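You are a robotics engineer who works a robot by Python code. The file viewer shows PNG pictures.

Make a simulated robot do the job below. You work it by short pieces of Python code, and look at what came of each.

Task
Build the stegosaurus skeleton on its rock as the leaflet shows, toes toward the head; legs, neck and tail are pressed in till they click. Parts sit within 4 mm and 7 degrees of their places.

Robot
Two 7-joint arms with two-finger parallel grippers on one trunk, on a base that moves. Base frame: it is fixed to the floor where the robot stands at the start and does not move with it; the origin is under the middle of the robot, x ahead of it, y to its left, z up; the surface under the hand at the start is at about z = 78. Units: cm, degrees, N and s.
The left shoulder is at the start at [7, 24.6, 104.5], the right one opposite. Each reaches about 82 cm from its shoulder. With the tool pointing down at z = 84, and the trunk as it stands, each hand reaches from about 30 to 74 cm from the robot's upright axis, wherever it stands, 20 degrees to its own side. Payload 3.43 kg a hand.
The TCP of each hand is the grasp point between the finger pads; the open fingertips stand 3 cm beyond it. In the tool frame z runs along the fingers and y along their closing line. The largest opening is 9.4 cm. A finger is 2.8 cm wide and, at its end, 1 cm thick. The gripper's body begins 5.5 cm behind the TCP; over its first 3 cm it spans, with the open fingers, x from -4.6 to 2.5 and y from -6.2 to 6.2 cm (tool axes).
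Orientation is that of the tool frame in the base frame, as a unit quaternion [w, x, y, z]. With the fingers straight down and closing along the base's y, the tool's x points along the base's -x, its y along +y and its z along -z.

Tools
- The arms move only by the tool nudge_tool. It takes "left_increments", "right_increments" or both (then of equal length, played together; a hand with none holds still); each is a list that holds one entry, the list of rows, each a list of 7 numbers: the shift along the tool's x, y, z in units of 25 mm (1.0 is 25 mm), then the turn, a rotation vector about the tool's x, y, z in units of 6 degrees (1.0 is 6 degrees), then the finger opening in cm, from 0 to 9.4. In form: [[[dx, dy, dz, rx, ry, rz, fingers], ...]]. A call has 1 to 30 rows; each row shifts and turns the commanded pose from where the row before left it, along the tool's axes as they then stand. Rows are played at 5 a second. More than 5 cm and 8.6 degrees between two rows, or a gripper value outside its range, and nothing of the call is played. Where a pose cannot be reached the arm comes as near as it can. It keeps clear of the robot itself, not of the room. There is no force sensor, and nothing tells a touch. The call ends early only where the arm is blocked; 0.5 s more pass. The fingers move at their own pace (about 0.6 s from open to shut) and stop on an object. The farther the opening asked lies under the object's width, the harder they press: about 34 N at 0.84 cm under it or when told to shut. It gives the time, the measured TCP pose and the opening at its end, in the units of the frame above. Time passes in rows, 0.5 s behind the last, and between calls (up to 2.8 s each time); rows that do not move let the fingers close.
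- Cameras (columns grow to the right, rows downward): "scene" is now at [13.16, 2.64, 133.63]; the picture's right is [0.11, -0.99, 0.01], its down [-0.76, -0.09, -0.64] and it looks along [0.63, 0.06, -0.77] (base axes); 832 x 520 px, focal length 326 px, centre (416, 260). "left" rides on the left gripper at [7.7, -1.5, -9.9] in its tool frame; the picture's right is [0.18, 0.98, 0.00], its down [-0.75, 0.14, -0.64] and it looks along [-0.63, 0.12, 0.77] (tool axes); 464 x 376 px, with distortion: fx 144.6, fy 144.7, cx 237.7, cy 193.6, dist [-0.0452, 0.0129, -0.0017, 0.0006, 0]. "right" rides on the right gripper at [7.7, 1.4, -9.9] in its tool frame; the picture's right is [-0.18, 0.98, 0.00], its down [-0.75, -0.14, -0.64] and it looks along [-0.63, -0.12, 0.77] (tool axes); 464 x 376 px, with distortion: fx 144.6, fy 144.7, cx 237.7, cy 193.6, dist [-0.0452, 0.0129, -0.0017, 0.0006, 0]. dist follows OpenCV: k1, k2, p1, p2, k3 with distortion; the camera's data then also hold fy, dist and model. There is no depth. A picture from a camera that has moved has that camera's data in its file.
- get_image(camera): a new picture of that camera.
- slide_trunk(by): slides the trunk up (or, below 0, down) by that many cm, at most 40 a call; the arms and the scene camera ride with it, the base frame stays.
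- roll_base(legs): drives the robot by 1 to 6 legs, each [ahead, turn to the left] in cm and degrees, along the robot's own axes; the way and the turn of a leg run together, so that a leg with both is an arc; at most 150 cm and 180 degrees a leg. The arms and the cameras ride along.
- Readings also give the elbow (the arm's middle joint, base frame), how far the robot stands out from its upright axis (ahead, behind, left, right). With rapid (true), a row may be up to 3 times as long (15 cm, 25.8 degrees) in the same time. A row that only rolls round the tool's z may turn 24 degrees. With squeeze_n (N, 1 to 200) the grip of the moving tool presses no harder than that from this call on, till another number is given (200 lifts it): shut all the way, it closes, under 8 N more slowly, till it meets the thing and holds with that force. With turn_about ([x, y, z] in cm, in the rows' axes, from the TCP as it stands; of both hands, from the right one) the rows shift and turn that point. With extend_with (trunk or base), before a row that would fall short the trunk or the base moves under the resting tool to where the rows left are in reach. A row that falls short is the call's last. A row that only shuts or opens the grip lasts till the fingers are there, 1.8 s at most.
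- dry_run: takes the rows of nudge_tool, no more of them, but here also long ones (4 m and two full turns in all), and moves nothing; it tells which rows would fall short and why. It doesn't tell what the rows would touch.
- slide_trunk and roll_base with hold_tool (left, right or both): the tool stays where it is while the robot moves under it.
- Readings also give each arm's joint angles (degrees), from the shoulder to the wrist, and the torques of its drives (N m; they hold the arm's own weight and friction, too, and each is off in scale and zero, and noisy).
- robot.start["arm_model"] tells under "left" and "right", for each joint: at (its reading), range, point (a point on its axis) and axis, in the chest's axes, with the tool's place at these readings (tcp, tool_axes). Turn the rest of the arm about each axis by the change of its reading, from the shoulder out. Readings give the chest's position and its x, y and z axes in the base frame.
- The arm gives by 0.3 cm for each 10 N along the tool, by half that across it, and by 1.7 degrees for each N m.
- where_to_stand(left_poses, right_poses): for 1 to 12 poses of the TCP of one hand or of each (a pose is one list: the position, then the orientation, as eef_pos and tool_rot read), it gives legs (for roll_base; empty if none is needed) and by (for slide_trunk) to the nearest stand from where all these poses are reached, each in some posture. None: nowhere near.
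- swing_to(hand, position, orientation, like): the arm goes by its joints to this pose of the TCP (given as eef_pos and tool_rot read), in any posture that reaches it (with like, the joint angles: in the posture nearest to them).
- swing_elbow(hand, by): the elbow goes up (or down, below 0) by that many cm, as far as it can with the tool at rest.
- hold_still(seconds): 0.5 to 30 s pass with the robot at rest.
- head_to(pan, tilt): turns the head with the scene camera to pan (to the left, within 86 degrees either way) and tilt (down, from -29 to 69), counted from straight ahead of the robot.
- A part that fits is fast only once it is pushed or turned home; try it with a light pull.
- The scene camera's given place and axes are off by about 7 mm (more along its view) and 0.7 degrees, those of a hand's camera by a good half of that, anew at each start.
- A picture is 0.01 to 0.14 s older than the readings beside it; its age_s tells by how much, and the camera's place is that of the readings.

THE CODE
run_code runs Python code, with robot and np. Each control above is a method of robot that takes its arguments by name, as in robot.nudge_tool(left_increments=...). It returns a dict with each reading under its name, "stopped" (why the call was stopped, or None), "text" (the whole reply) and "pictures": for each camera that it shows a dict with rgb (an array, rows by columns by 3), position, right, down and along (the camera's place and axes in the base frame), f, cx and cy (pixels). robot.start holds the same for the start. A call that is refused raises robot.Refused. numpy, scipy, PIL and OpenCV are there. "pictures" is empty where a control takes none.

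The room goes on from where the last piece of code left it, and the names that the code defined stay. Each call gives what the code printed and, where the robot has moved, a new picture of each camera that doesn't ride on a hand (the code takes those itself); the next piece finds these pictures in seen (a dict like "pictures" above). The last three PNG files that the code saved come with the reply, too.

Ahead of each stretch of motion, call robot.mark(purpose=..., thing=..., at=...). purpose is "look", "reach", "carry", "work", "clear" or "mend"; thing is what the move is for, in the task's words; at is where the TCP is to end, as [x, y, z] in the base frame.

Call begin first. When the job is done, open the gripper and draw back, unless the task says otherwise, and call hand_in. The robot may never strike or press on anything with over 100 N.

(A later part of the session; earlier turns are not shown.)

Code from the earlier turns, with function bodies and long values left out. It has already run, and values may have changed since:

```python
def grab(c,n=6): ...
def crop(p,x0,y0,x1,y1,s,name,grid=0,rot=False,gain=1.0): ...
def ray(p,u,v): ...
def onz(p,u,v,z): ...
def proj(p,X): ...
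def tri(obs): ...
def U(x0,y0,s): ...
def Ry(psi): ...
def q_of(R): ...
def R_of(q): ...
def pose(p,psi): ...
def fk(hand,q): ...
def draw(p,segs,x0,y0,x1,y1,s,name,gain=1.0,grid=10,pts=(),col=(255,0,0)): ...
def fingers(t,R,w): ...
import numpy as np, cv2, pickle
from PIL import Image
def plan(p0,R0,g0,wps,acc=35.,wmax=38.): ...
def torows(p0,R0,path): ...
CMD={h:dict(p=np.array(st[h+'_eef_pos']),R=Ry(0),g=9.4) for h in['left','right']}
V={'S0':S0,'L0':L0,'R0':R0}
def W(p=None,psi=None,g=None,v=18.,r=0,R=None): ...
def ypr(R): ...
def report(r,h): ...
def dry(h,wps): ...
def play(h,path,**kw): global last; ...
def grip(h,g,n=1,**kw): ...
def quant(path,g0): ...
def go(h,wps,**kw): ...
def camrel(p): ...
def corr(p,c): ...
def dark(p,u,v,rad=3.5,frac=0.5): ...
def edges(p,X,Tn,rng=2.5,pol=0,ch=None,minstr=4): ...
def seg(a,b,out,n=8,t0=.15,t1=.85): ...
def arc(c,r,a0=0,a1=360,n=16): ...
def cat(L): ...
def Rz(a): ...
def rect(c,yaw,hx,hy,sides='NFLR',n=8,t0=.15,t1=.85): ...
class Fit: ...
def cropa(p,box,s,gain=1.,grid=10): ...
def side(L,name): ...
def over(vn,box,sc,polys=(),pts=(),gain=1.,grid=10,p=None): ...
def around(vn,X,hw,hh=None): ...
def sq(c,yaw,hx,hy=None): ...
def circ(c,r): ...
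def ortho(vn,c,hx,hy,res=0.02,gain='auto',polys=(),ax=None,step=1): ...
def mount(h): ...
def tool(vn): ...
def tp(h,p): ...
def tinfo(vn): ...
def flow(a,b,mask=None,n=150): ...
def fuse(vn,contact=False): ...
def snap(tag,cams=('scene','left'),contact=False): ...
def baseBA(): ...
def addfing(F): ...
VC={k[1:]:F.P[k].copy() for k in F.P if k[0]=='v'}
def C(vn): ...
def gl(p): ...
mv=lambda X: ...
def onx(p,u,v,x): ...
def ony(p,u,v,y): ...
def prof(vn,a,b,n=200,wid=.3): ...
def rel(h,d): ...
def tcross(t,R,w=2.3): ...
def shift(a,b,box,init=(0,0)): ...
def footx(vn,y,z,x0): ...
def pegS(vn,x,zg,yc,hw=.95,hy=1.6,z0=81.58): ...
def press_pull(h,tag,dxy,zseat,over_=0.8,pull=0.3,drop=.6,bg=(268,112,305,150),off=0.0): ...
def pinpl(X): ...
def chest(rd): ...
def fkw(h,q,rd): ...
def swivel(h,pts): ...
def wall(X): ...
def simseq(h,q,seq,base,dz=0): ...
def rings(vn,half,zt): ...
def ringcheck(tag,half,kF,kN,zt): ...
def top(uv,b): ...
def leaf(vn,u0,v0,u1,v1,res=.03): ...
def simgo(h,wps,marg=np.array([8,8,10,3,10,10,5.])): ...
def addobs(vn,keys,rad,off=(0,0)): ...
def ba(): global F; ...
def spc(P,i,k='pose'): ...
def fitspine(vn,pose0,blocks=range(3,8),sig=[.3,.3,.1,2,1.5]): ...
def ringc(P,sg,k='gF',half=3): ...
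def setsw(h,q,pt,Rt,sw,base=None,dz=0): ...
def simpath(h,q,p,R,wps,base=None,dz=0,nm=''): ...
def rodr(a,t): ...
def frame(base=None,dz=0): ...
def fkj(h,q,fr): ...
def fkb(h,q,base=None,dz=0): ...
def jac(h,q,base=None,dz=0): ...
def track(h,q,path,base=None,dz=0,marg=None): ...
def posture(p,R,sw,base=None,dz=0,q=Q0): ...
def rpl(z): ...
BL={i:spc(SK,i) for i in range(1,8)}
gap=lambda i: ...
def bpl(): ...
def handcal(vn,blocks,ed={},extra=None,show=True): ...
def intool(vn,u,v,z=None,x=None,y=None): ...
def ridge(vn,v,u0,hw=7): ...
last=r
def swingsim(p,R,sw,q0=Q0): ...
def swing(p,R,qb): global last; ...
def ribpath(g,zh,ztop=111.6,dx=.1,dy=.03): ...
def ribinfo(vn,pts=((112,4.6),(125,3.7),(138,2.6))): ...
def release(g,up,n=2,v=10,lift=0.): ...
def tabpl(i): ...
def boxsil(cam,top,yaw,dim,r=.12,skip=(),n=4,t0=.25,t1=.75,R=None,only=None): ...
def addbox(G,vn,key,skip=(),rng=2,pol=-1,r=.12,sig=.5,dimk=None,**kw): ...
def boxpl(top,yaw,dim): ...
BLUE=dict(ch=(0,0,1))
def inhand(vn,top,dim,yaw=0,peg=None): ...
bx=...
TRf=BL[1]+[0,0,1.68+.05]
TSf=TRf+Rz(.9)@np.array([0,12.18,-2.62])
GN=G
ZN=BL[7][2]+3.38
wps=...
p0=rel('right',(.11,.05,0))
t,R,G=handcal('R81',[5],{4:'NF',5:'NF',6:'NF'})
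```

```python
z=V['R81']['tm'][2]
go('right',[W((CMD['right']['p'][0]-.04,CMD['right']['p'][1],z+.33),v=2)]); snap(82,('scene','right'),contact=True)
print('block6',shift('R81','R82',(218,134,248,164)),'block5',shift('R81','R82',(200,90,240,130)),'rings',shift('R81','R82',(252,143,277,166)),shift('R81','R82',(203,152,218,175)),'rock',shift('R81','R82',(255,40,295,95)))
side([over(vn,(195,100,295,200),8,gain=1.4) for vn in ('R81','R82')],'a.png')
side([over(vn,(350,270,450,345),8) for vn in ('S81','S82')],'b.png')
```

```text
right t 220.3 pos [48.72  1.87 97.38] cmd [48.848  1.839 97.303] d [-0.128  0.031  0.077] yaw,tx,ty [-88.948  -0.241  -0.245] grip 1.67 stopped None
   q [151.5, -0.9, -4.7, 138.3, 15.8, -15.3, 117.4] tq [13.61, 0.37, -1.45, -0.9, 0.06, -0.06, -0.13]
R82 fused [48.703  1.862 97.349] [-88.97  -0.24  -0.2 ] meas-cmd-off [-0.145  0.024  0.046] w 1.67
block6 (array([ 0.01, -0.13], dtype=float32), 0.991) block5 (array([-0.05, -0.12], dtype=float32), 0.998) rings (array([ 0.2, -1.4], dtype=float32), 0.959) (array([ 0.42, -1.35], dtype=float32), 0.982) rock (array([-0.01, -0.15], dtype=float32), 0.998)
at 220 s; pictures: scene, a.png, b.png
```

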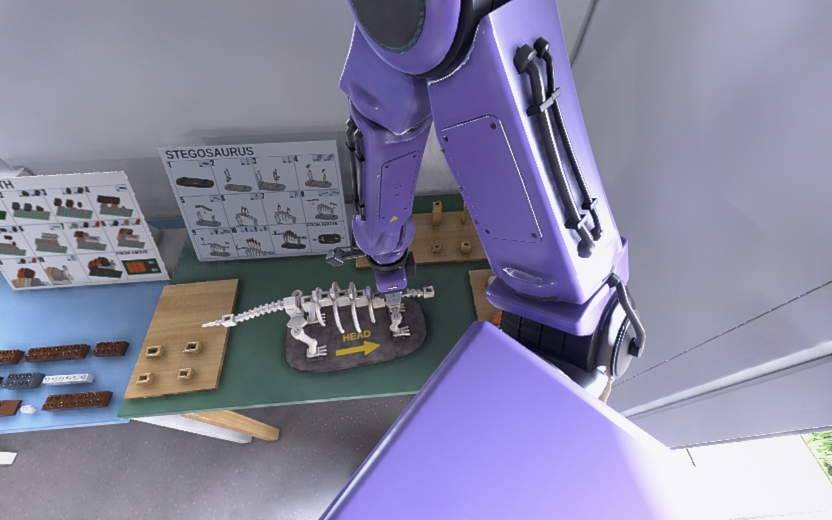

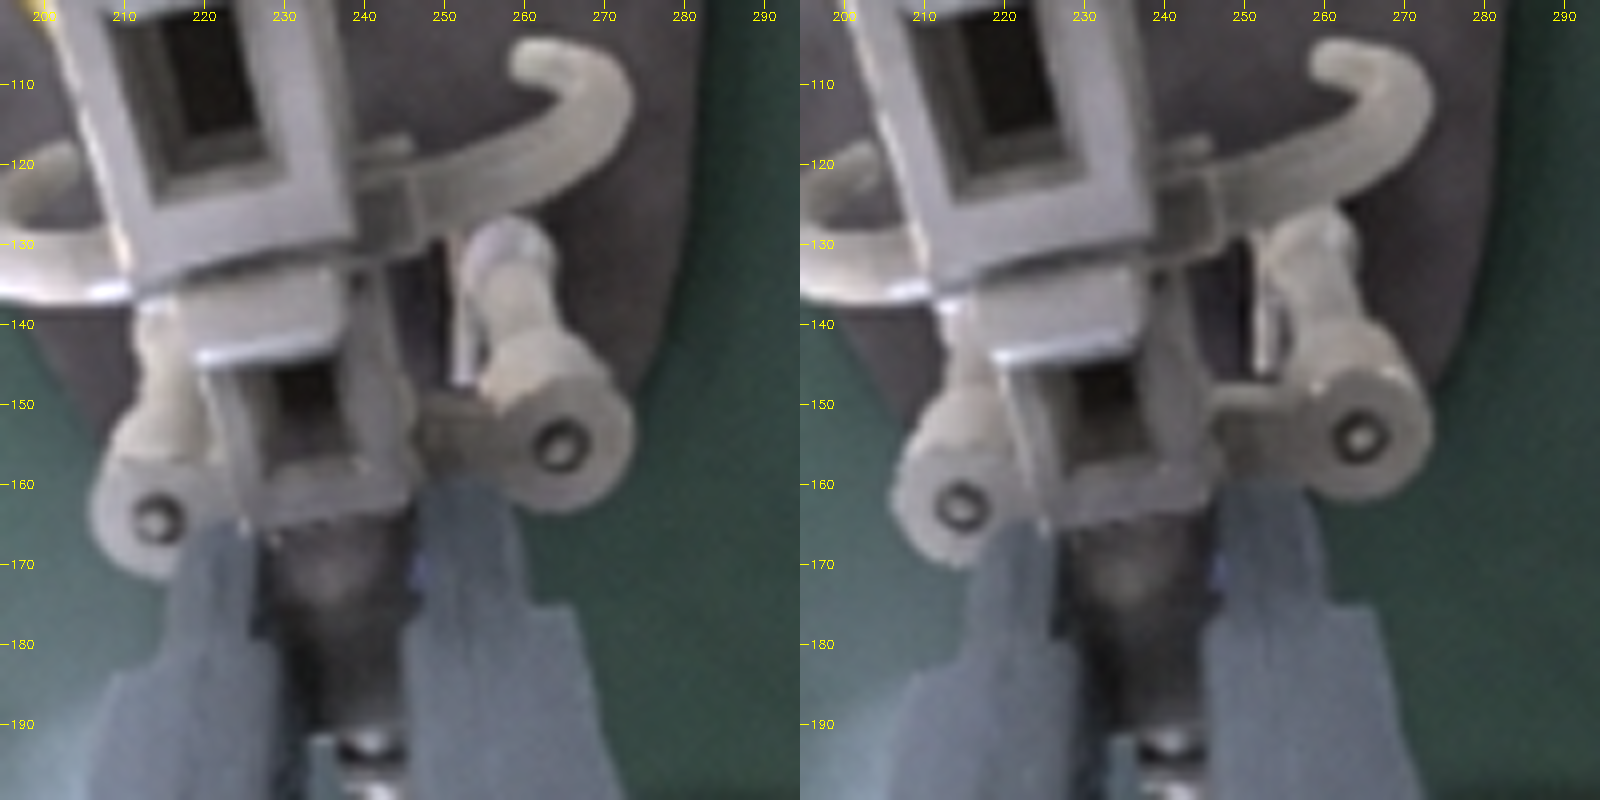

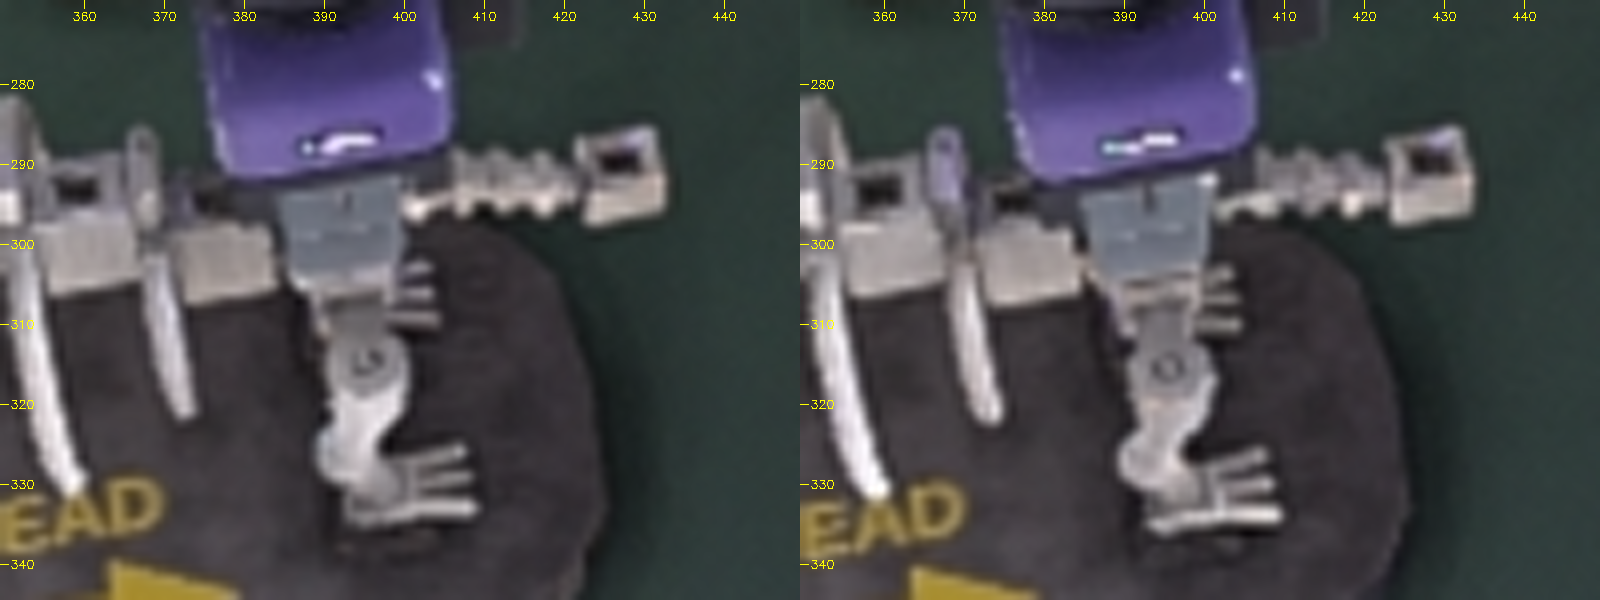

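```python
robot.mark(purpose='clear',thing='neck',at=[48.85,1.84,102.5])
p0=np.array([48.85,1.85,96.8]); c=CMD['right']
path=plan(c['p'],c['R'],0.0,[W(p0,v=2)])+[(p0,c['R'],0.0)]+[(p0,c['R'],3.4)]*3+plan(p0,c['R'],3.4,[W(p0+[0,0,5.7],v=10)])
play('right',path); snap(83,('scene','right'))
print({k:shift('S76','S83',v)[0].round(2).tolist() for k,v in dict(bx,tail=(215,308,240,330),bl5=(350,288,368,310)).items() if k!='bl7'})
NRf=BL[7]+[0,0,1.68+.05]; NSf=NRf+Rz(.9)@np.array([0,-7.42,-1.68])
pl=[sq(BL[i],.9,.914,1.167) for i in (2,3,4,5,6)]+[sq(TRf,.9,.85,1.07),sq(TSf,.9,.8,1.05),sq(NRf,.9,.85,1.07),sq(NSf,.9,.75,1.0)]
VC.pop('R83',None)
side([over('R83',(180,40,300,240),4,polys=pl[2:5]+pl[7:]),over('S83',(200,250,450,345),5,polys=pl)],'a.png')
```

```text
right t 223.1 pos [ 48.93   1.83 102.47] cmd [ 48.85   1.85 102.5 ] d [ 0.08 -0.02 -0.03] yaw,tx,ty [-89.028  -0.001   0.162] grip 3.37 stopped None
   q [163.2, -3.2, -5.4, 140.4, 18.8, -26.8, 120.5] tq [11.92, 0.24, -1.44, -2.7, 0.09, 0.04, -0.06]
R83 fused [ 48.853   1.857 102.48 ] [-88.98   0.04   0.09] meas-cmd-off [ 0.005  0.01  -0.031] w 3.37
{'tray': [-0.18000000715255737, -0.07000000029802322], 'mam': [-0.17000000178813934, -0.10999999940395355], 'rockR': [-0.05999999865889549, -0.18000000715255737], 'arrow': [-0.019999999552965164, -0.11999999731779099], 'frontleg': [-0.019999999552965164, -0.07999999821186066], 'hindleg': [-0.07000000029802322, -0.07999999821186066], 'bl3': [0.11999999731779099, -0.029999999329447746], 'pelv': [-0.14000000059604645, -0.09000000357627869], 'tail': [-0.10000000149011612, 0.11999999731779099], 'bl5': [0.07000000029802322, 0.05999999865889549]}
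at 223 s; pictures: scene, a.png
```

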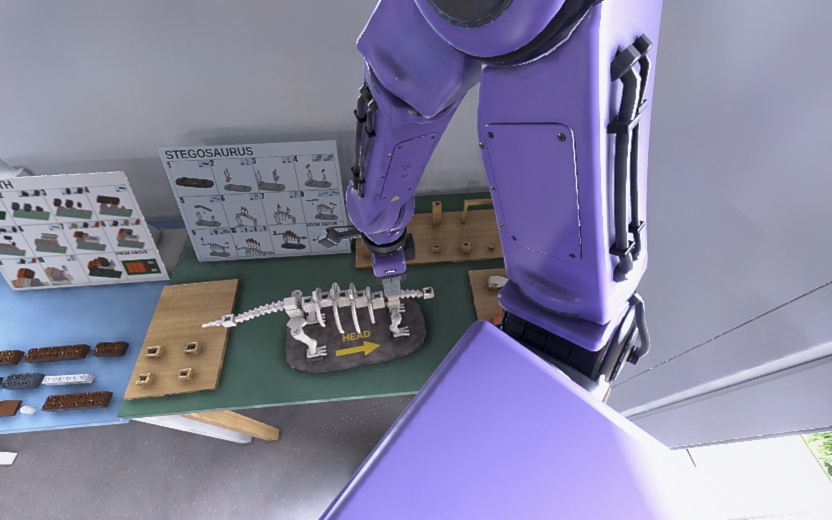

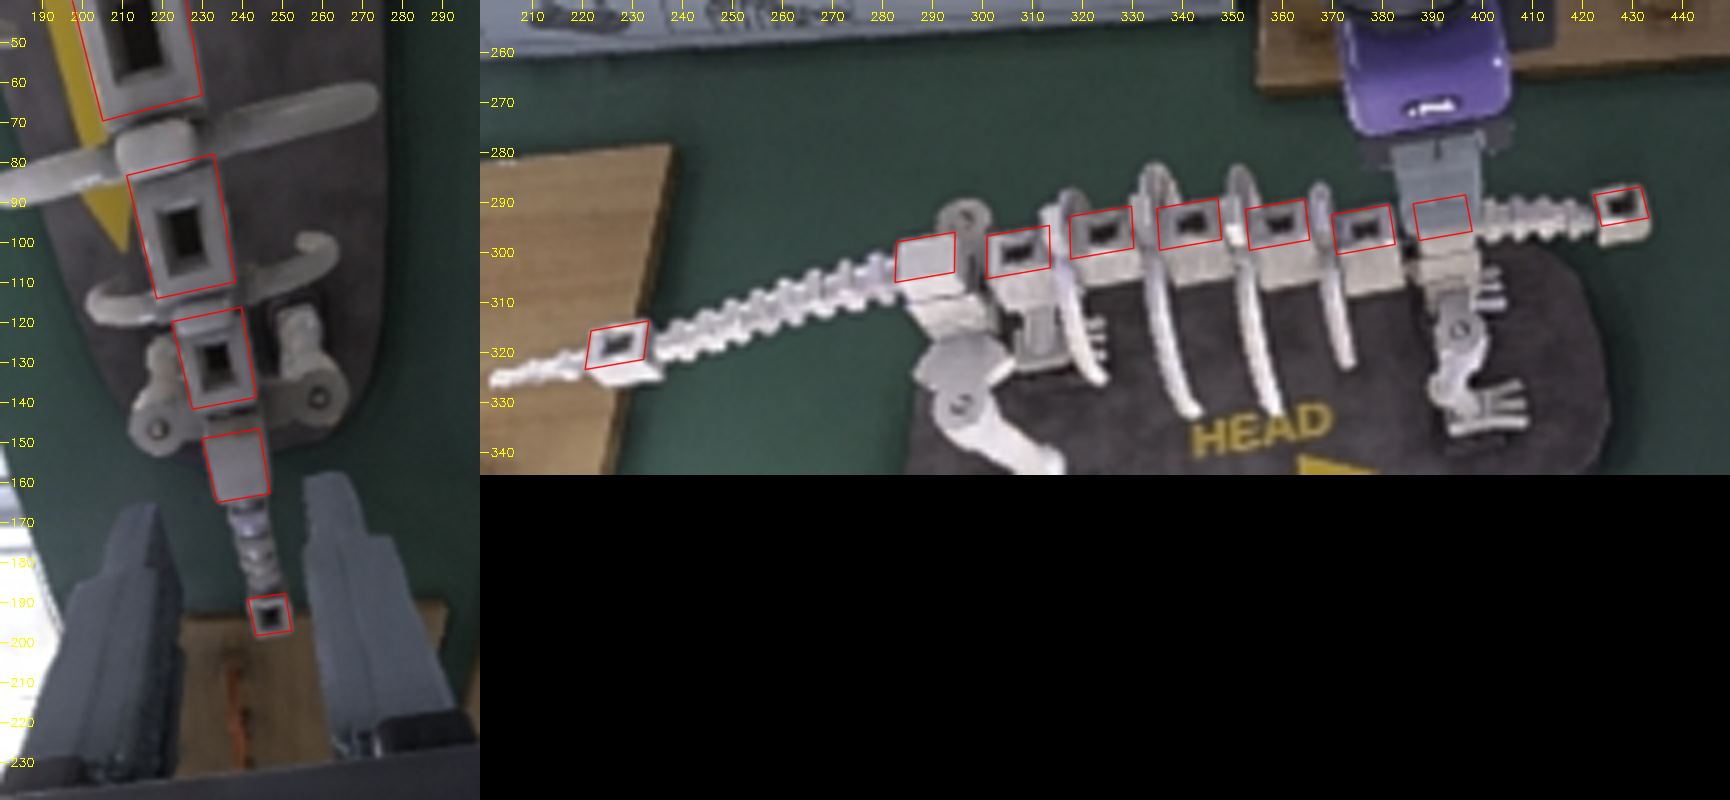

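```python
SPK=np.array([53.68,-35.6,82.5]); SK=np.array([54.6,-25,82.5]); PLc=np.array([42,-28,84])
for vn in V:
    if vn[0]=='R' or vn in('S0','S1','S27','S37','S38','S77'):
        p=C(vn); o=[]
        for X in (SPK,SK,PLc):
            uv=proj(p,X)[0]; d=X-p['position']; ok=(d@p['along']>0.35*np.linalg.norm(d)) and 0<uv[0]<p['rgb'].shape[1] and 0<uv[1]<p['rgb'].shape[0]
            o.append((uv.round(0).tolist(),round(float(np.linalg.norm(d)))) if ok else None)
        if any(o): print(vn,p['position'].round(0),o)
```

```text
S0 [ 13.   2. 134.] [([631.0, 283.0], 76), ([575.0, 274.0], 72), ([611.0, 330.0], 66)]
R0 [ 44. -26. 123.] [([209.0, 130.0], 42), ([249.0, 126.0], 42), ([226.0, 67.0], 39)]
S1 [ 13.   2. 134.] [([631.0, 283.0], 76), ([575.0, 274.0], 72), ([611.0, 330.0], 66)]
R1 [ 44. -26. 123.] [([209.0, 130.0], 42), ([249.0, 126.0], 42), ([226.0, 67.0], 39)]
S27 [ 18.   2. 134.] [([640.0, 304.0], 73), ([580.0, 294.0], 69), ([620.0, 357.0], 63)]
R27 [ 49. -26. 122.] [([203.0, 110.0], 41), ([246.0, 105.0], 40), ([220.0, 32.0], 39)]
S37 [ 18.   2. 134.] [([640.0, 304.0], 73), ([580.0, 295.0], 69), ([620.0, 358.0], 63)]
R37 [ 49. -26. 122.] [([203.0, 110.0], 41), ([246.0, 105.0], 40), ([219.0, 32.0], 39)]
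S38 [ 17.   2. 145.] [([549.0, 259.0], 82), ([505.0, 263.0], 78), ([540.0, 306.0], 73)]
R48 [ 41.  14. 114.] [([68.0, 178.0], 61), ([103.0, 175.0], 52), ([38.0, 129.0], 52)]
R49 [ 41.  14. 111.] [([57.0, 183.0], 59), ([94.0, 180.0], 51), ([18.0, 132.0], 50)]
R50 [ 41.  14. 111.] [([55.0, 184.0], 59), ([93.0, 181.0], 51), ([15.0, 132.0], 50)]
R51 [ 41.  14. 119.] [([81.0, 168.0], 63), ([114.0, 165.0], 56), ([60.0, 123.0], 55)]
R55 [ 41.  11. 114.] [([76.0, 176.0], 58), ([112.0, 173.0], 50), ([48.0, 126.0], 49)]
R56 [ 41.  11. 111.] [([65.0, 183.0], 56), ([103.0, 180.0], 48), ([29.0, 131.0], 47)]
R57 [ 41.  11. 116.] [([83.0, 171.0], 59), ([117.0, 168.0], 51), ([60.0, 123.0], 51)]
R61 [ 41.  18. 114.] [([59.0, 179.0], 63), ([93.0, 177.0], 55), ([26.0, 132.0], 55)]
R62 [ 41.  17. 112.] [([48.0, 185.0], 62), ([85.0, 182.0], 53), ([6.0, 135.0], 53)]
R63 [ 41.  17. 117.] [([65.0, 174.0], 64), ([99.0, 171.0], 56), ([36.0, 127.0], 56)]
R67 [ 41.   8. 112.] [([80.0, 177.0], 54), ([118.0, 174.0], 46), ([52.0, 125.0], 46)]
R68 [ 41.   8. 109.] [([70.0, 184.0], 53), ([110.0, 181.0], 45), ([35.0, 129.0], 44)]
R69 [ 41.   8. 114.] [([86.0, 172.0], 55), ([123.0, 169.0], 48), ([63.0, 121.0], 47)]
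S77 [ 17.   2. 153.] [([539.0, 277.0], 88), ([498.0, 281.0], 85), ([529.0, 322.0], 80)]
R77 [ 70. -13.  99.] [([195.0, 238.0], 33), ([170.0, 202.0], 26), ([119.0, 232.0], 35)]
R78 [ 70. -13.  95.] [([190.0, 260.0], 30), ([159.0, 225.0], 23), ([102.0, 256.0], 33)]
R79 [ 70. -13.  95.] [([190.0, 260.0], 30), ([159.0, 225.0], 23), ([101.0, 256.0], 33)]
R80 [ 50.  10. 109.] [([272.0, 243.0], 52), ([274.0, 223.0], 44), ([233.0, 238.0], 46)]
R81 [ 50.  10. 106.] [([273.0, 251.0], 51), ([276.0, 231.0], 42), ([233.0, 246.0], 44)]
R82 [ 50.  10. 107.] [([273.0, 248.0], 51), ([275.0, 229.0], 42), ([233.0, 244.0], 45)]
R83 [ 50.  10. 112.] [([270.0, 235.0], 54), ([272.0, 215.0], 45), ([233.0, 229.0], 47)]
at 223 s; pictures: none, as the robot has not moved
```

```python
def tile(vns,X,wcm,px=380,gain='auto',polys=(),pts=()):
    L=[]
    for vn in vns:
        p=C(vn); d=np.linalg.norm(np.array(X)-p['position']); u=proj(p,X)[0]
        hw=int(max(6,round(np.linalg.norm(proj(p,np.array(X)+p['right']*wcm)[0]-u)))); sc=max(1,int(px/(2*hw)))
        b=over(vn,around(vn,X,hw),sc,gain=gain,polys=polys,pts=pts); cv2.putText(b,vn,(b.shape[1]-45,b.shape[0]-8),cv2.FONT_HERSHEY_SIMPLEX,0.5,(0,255,255),1); L.append(b)
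    return L
def grid(rows,name):
    R_=[]
    for L in rows:
        H=max(b.shape[0] for b in L); R_.append(np.concatenate([np.pad(b,((0,H-b.shape[0]),(0,0),(0,0))) for b in L],1))
    Wd=max(r.shape[1] for r in R_); Image.fromarray(np.concatenate([np.pad(r,((0,0),(0,Wd-r.shape[1]),(0,0))) for r in R_],0)).save(name)
grid([tile(['S0','S27','S37','S38'],SPK,5),tile(['R0','R27','R37','R68'],SPK,5)],'a.png')
grid([tile(['S0','S37','S38','S77'],SK,5),tile(['R0','R37','R77','R78'],SK,5)],'b.png')
side([over('R0',(160,20,310,170),6),over('R37',(150,0,300,150),6)],'c.png')
```

```text
at 223 s; pictures: a.png, b.png, c.png
```

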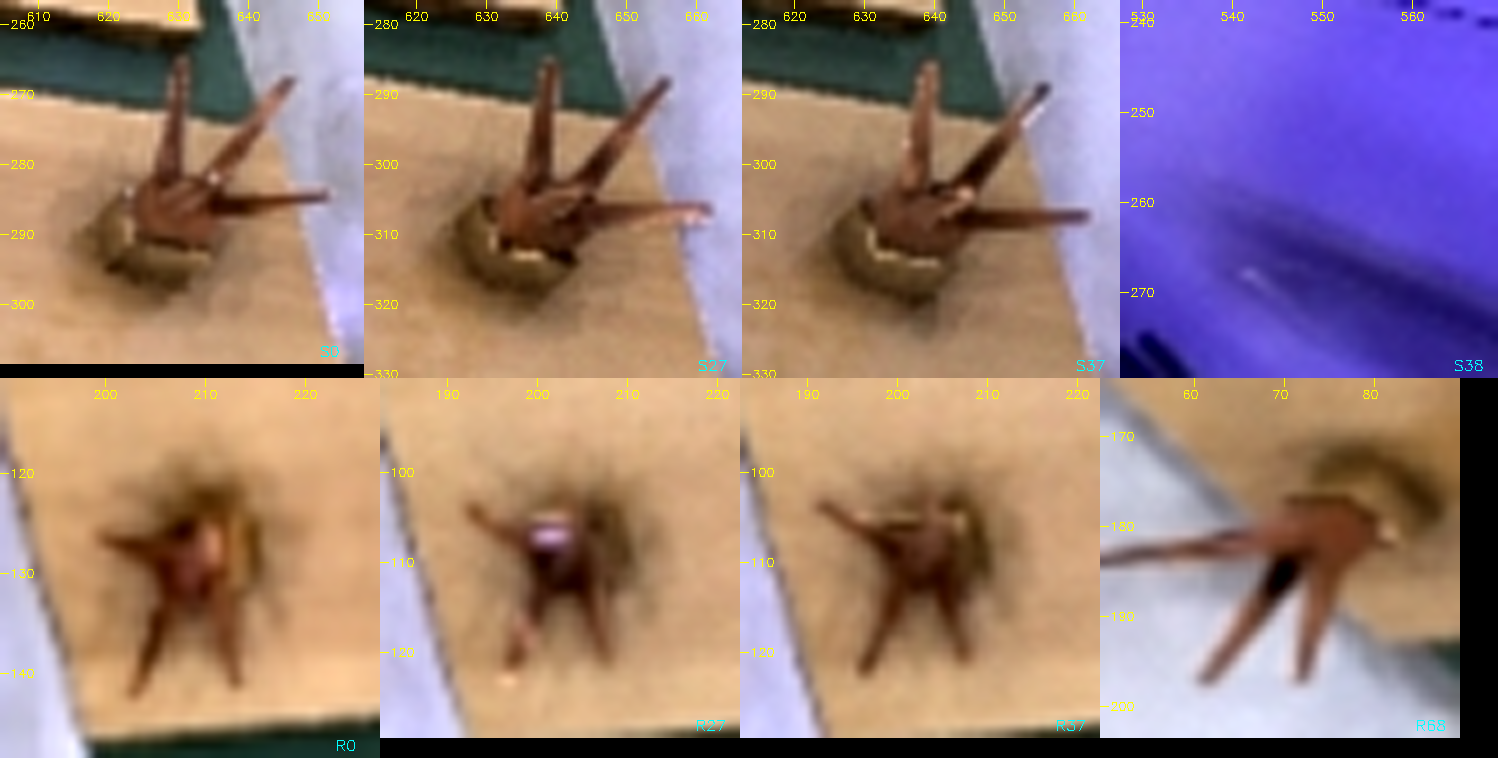

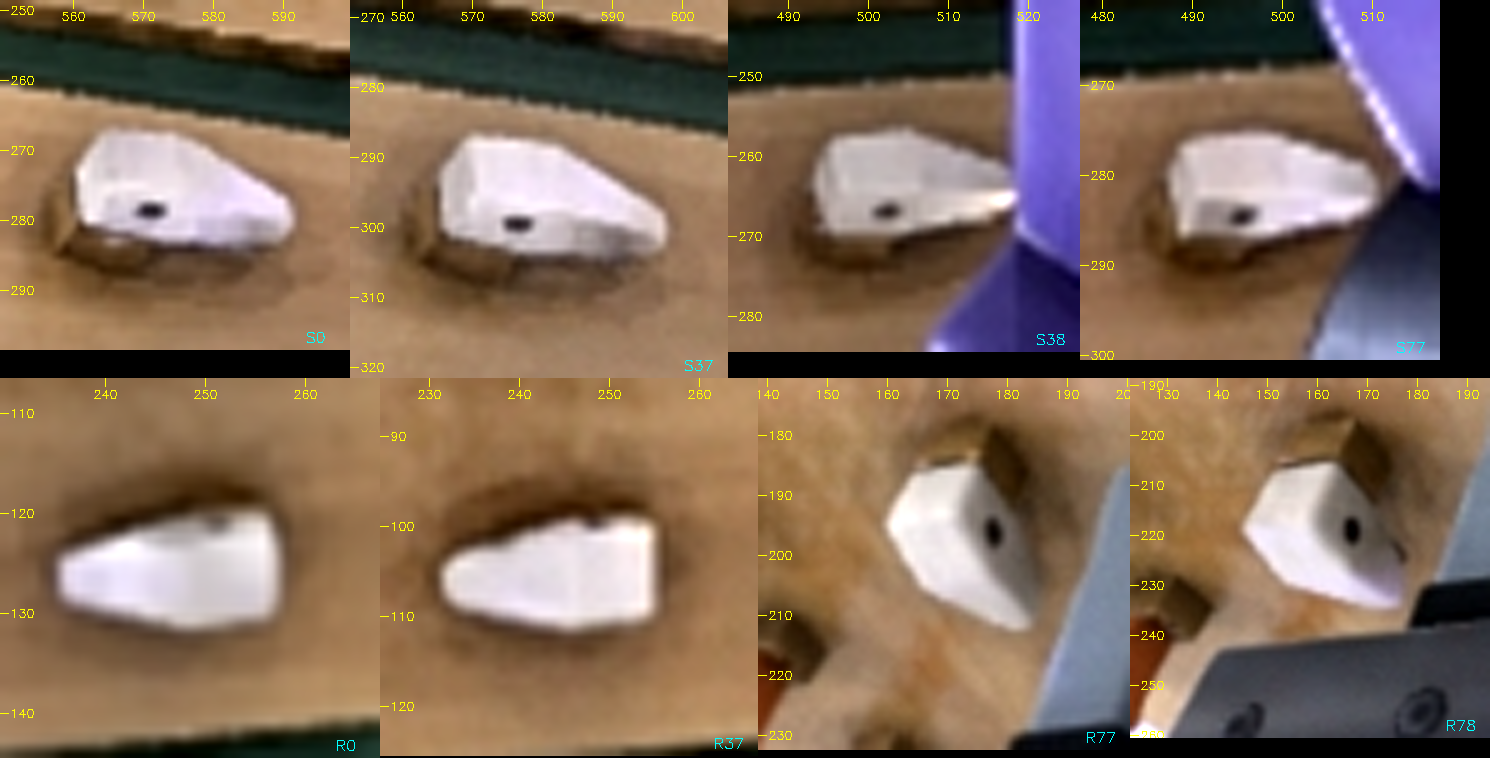

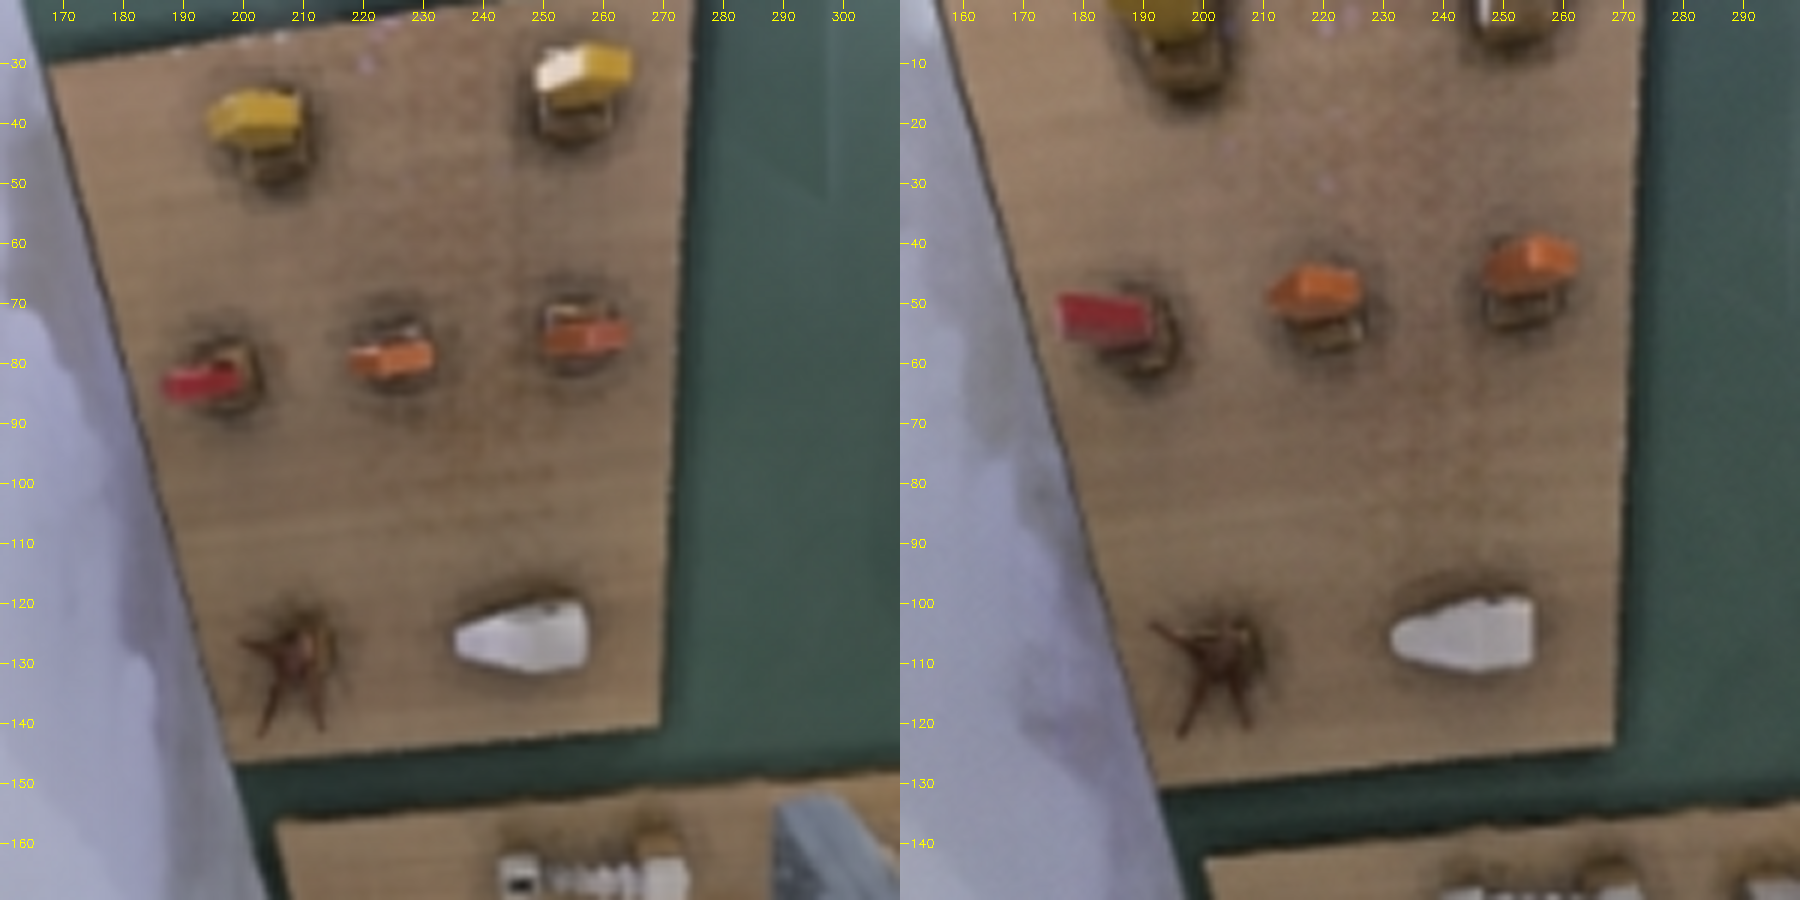

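```python
G=Fit()
obs={'S0':dict(A=(630.5,265),B=(646.2,267.8),C=(651.2,284.5),D=(635,282)),'S37':dict(A=(639.5,285.4),B=(656,288.8),C=(661.7,307.3),D=(644.5,304)),
'R0':dict(A=(213,141.3),B=(202.8,142.2),C=(199.6,126.5)),'R37':dict(A=(207.5,121.2),B=(196.2,122.3),C=(191.3,103.6),D=(204,103)),'R68':dict(A=(71.9,197.2),B=(61.2,197.3))}
for k in 'ABCD': G.par(k,SPK+[0,0,3],5)
for vn,o in obs.items():
    for k,uv in o.items(): G.pt(vn,k,*uv,.5)
G.solve(); G.show(thr=.7); c=np.mean([G.P[k] for k in 'ABCD'],0); print(c,[(Rz(5.8)@(G.P[k]-c)).round(2) for k in 'ABCD'])
SPT={k:G.P[k].copy() for k in 'ABCD'}
hub=np.array([c[0],c[1],82.6])
pl=[[hub,SPT[k]] for k in 'ABCD']+boxpl(hub,-5.8,(1.7,2.1,1.3))
grid([tile(['S0','S37','R0','R37'],SPK+[0,0,1],5,polys=pl),tile(['R49','R56','R67','R68'],SPK+[0,0,1],5,polys=pl),tile(['R49','R56','R67','R68'],SPK+[0,0,1],5)],'a.png')
```

```text
A [ 55.959 -34.775  85.114] +- [0.07 0.09 0.11]
B [ 55.645 -37.597  85.018] +- [0.07 0.1  0.11]
C [ 51.631 -37.114  85.201] +- [0.08 0.11 0.16]
D [ 52.04  -34.454  85.056] +- [0.1  0.12 0.18]
cost 7.1
  pt R0 C [-0.71 -0.36]
  pt R37 D [-0.99 -0.13]
[ 53.819 -35.985  85.097] [array([2.01, 1.42, 0.02]), array([ 1.98, -1.42, -0.08]), array([-2.06, -1.34,  0.1 ]), array([-1.92,  1.34, -0.04])]
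at 223 s; pictures: a.png
```

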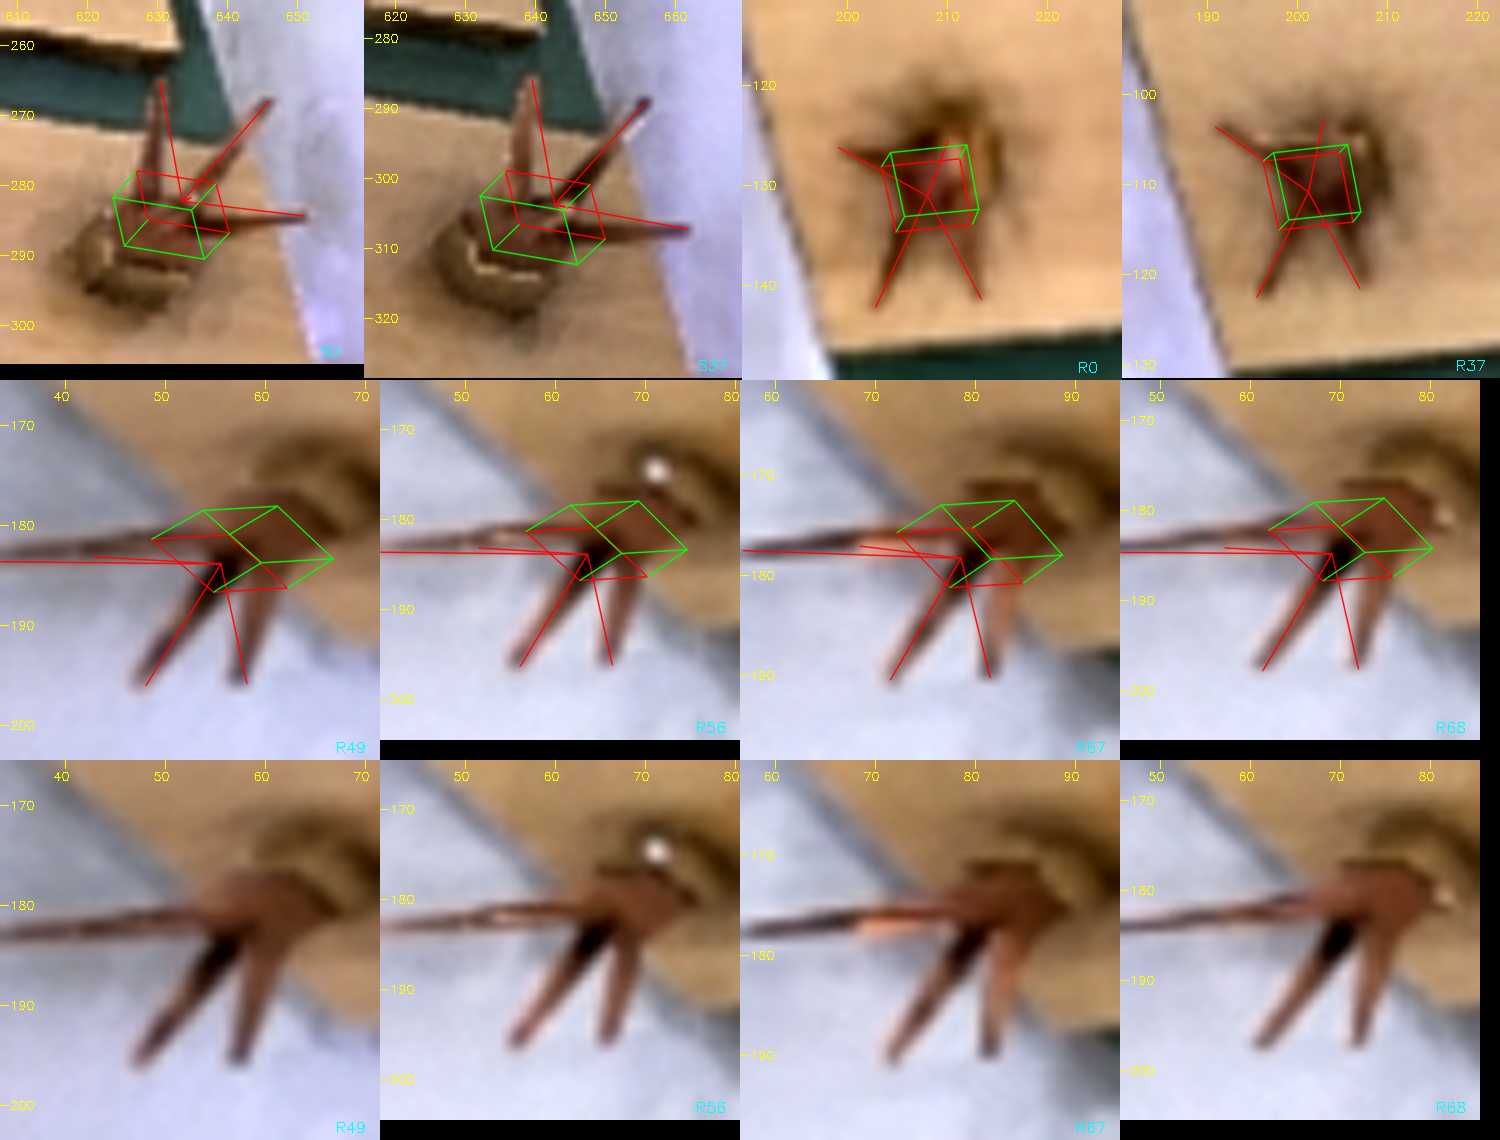

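```python
print({k:v for k,v in last.items() if k not in('pictures','text')})
print({k:v for k,v in robot.start.items() if 'stands' in k or 'out' in k})
def handpl(t,R,z,x0,x1,hy): return [t+R@np.array([x,y,z]) for x,y in((x0,-hy),(x1,-hy),(x1,hy),(x0,hy),(x0,-hy))]
t,R=tool('R67'); pl=[handpl(t,R,-5.5,-4.6,2.5,6.2),gl(handpl(t,R,-8.5,-4.6,2.5,6.2))]
t,R=tool('R64'); pl2=[handpl(t,R,-5.5,-4.6,2.5,6.2),gl(handpl(t,R,-8.5,-4.6,2.5,6.2))]
wl=lambda z:[np.array([x,-48+.095*(90.9-x),z]) for x in np.linspace(0,91,30)]
side([over('S67',(290,170,430,320),5,polys=pl),over('S64',(480,70,620,220),5,polys=pl2)],'a.png')
side([over('S37',(0,0,832,520),2,polys=[wl(0),wl(78)],grid=100)],'b.png')
side([over('R37',(0,0,464,376),2,polys=[wl(0),wl(78)],grid=100),over('R65',(0,0,464,376),2,polys=[wl(0),wl(78)],grid=100)],'c.png')
```

```text
{'stopped': None, 'time_s': 223.1, 'left_eef_pos': [16.79, 51.63, 125.75], 'left_tool_rot': [-0.002, 0.937, 0.35, 0.0], 'left_grip_width': 4.63, 'left_joint angles': [145.2, 68.7, 63.0, 110.8, -13.3, -135.4, -86.9], 'left_joint torques': [10.09, -6.95, 6.74, -3.08, -0.02, -0.06, -0.01], 'left_elbow': [-15.49, 49.02, 134.17], 'right_eef_pos': [48.93, 1.83, 102.47], 'right_tool_rot': [-0.001, 0.701, 0.713, -0.001], 'right_grip_width': 3.37, 'right_joint angles': [163.2, -3.2, -5.4, 140.4, 18.8, -26.8, 120.5], 'right_joint torques': [11.92, 0.24, -1.44, -2.7, 0.09, 0.04, -0.06], 'right_elbow': [33.63, -6.06, 151.03], "right joints allow a turn about the tool's z of": [70.0, -360.0], 'trunk travel left (down, up)': [-82.2, 1.8], 'robot x, y, heading': [4.99, 0.1, 40.0], 'stands out': [52.6, 27.2, 58.1, 31.8], 'chest position': [5.73, 0.62, 124.33], 'chest axes': [[0.766, 0.6427, -0.0079], [-0.6428, 0.7661, -0.0008], [0.0056, 0.0057, 1.0]], 'head pan, tilt':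 [-49.9, 55.0]}
{'stands out': [57.5, 27.2, 33.3, 33.4]}
<string>:121: RuntimeWarning: invalid value encountered in cast
at 223 s; pictures: a.png, b.png, c.png
```

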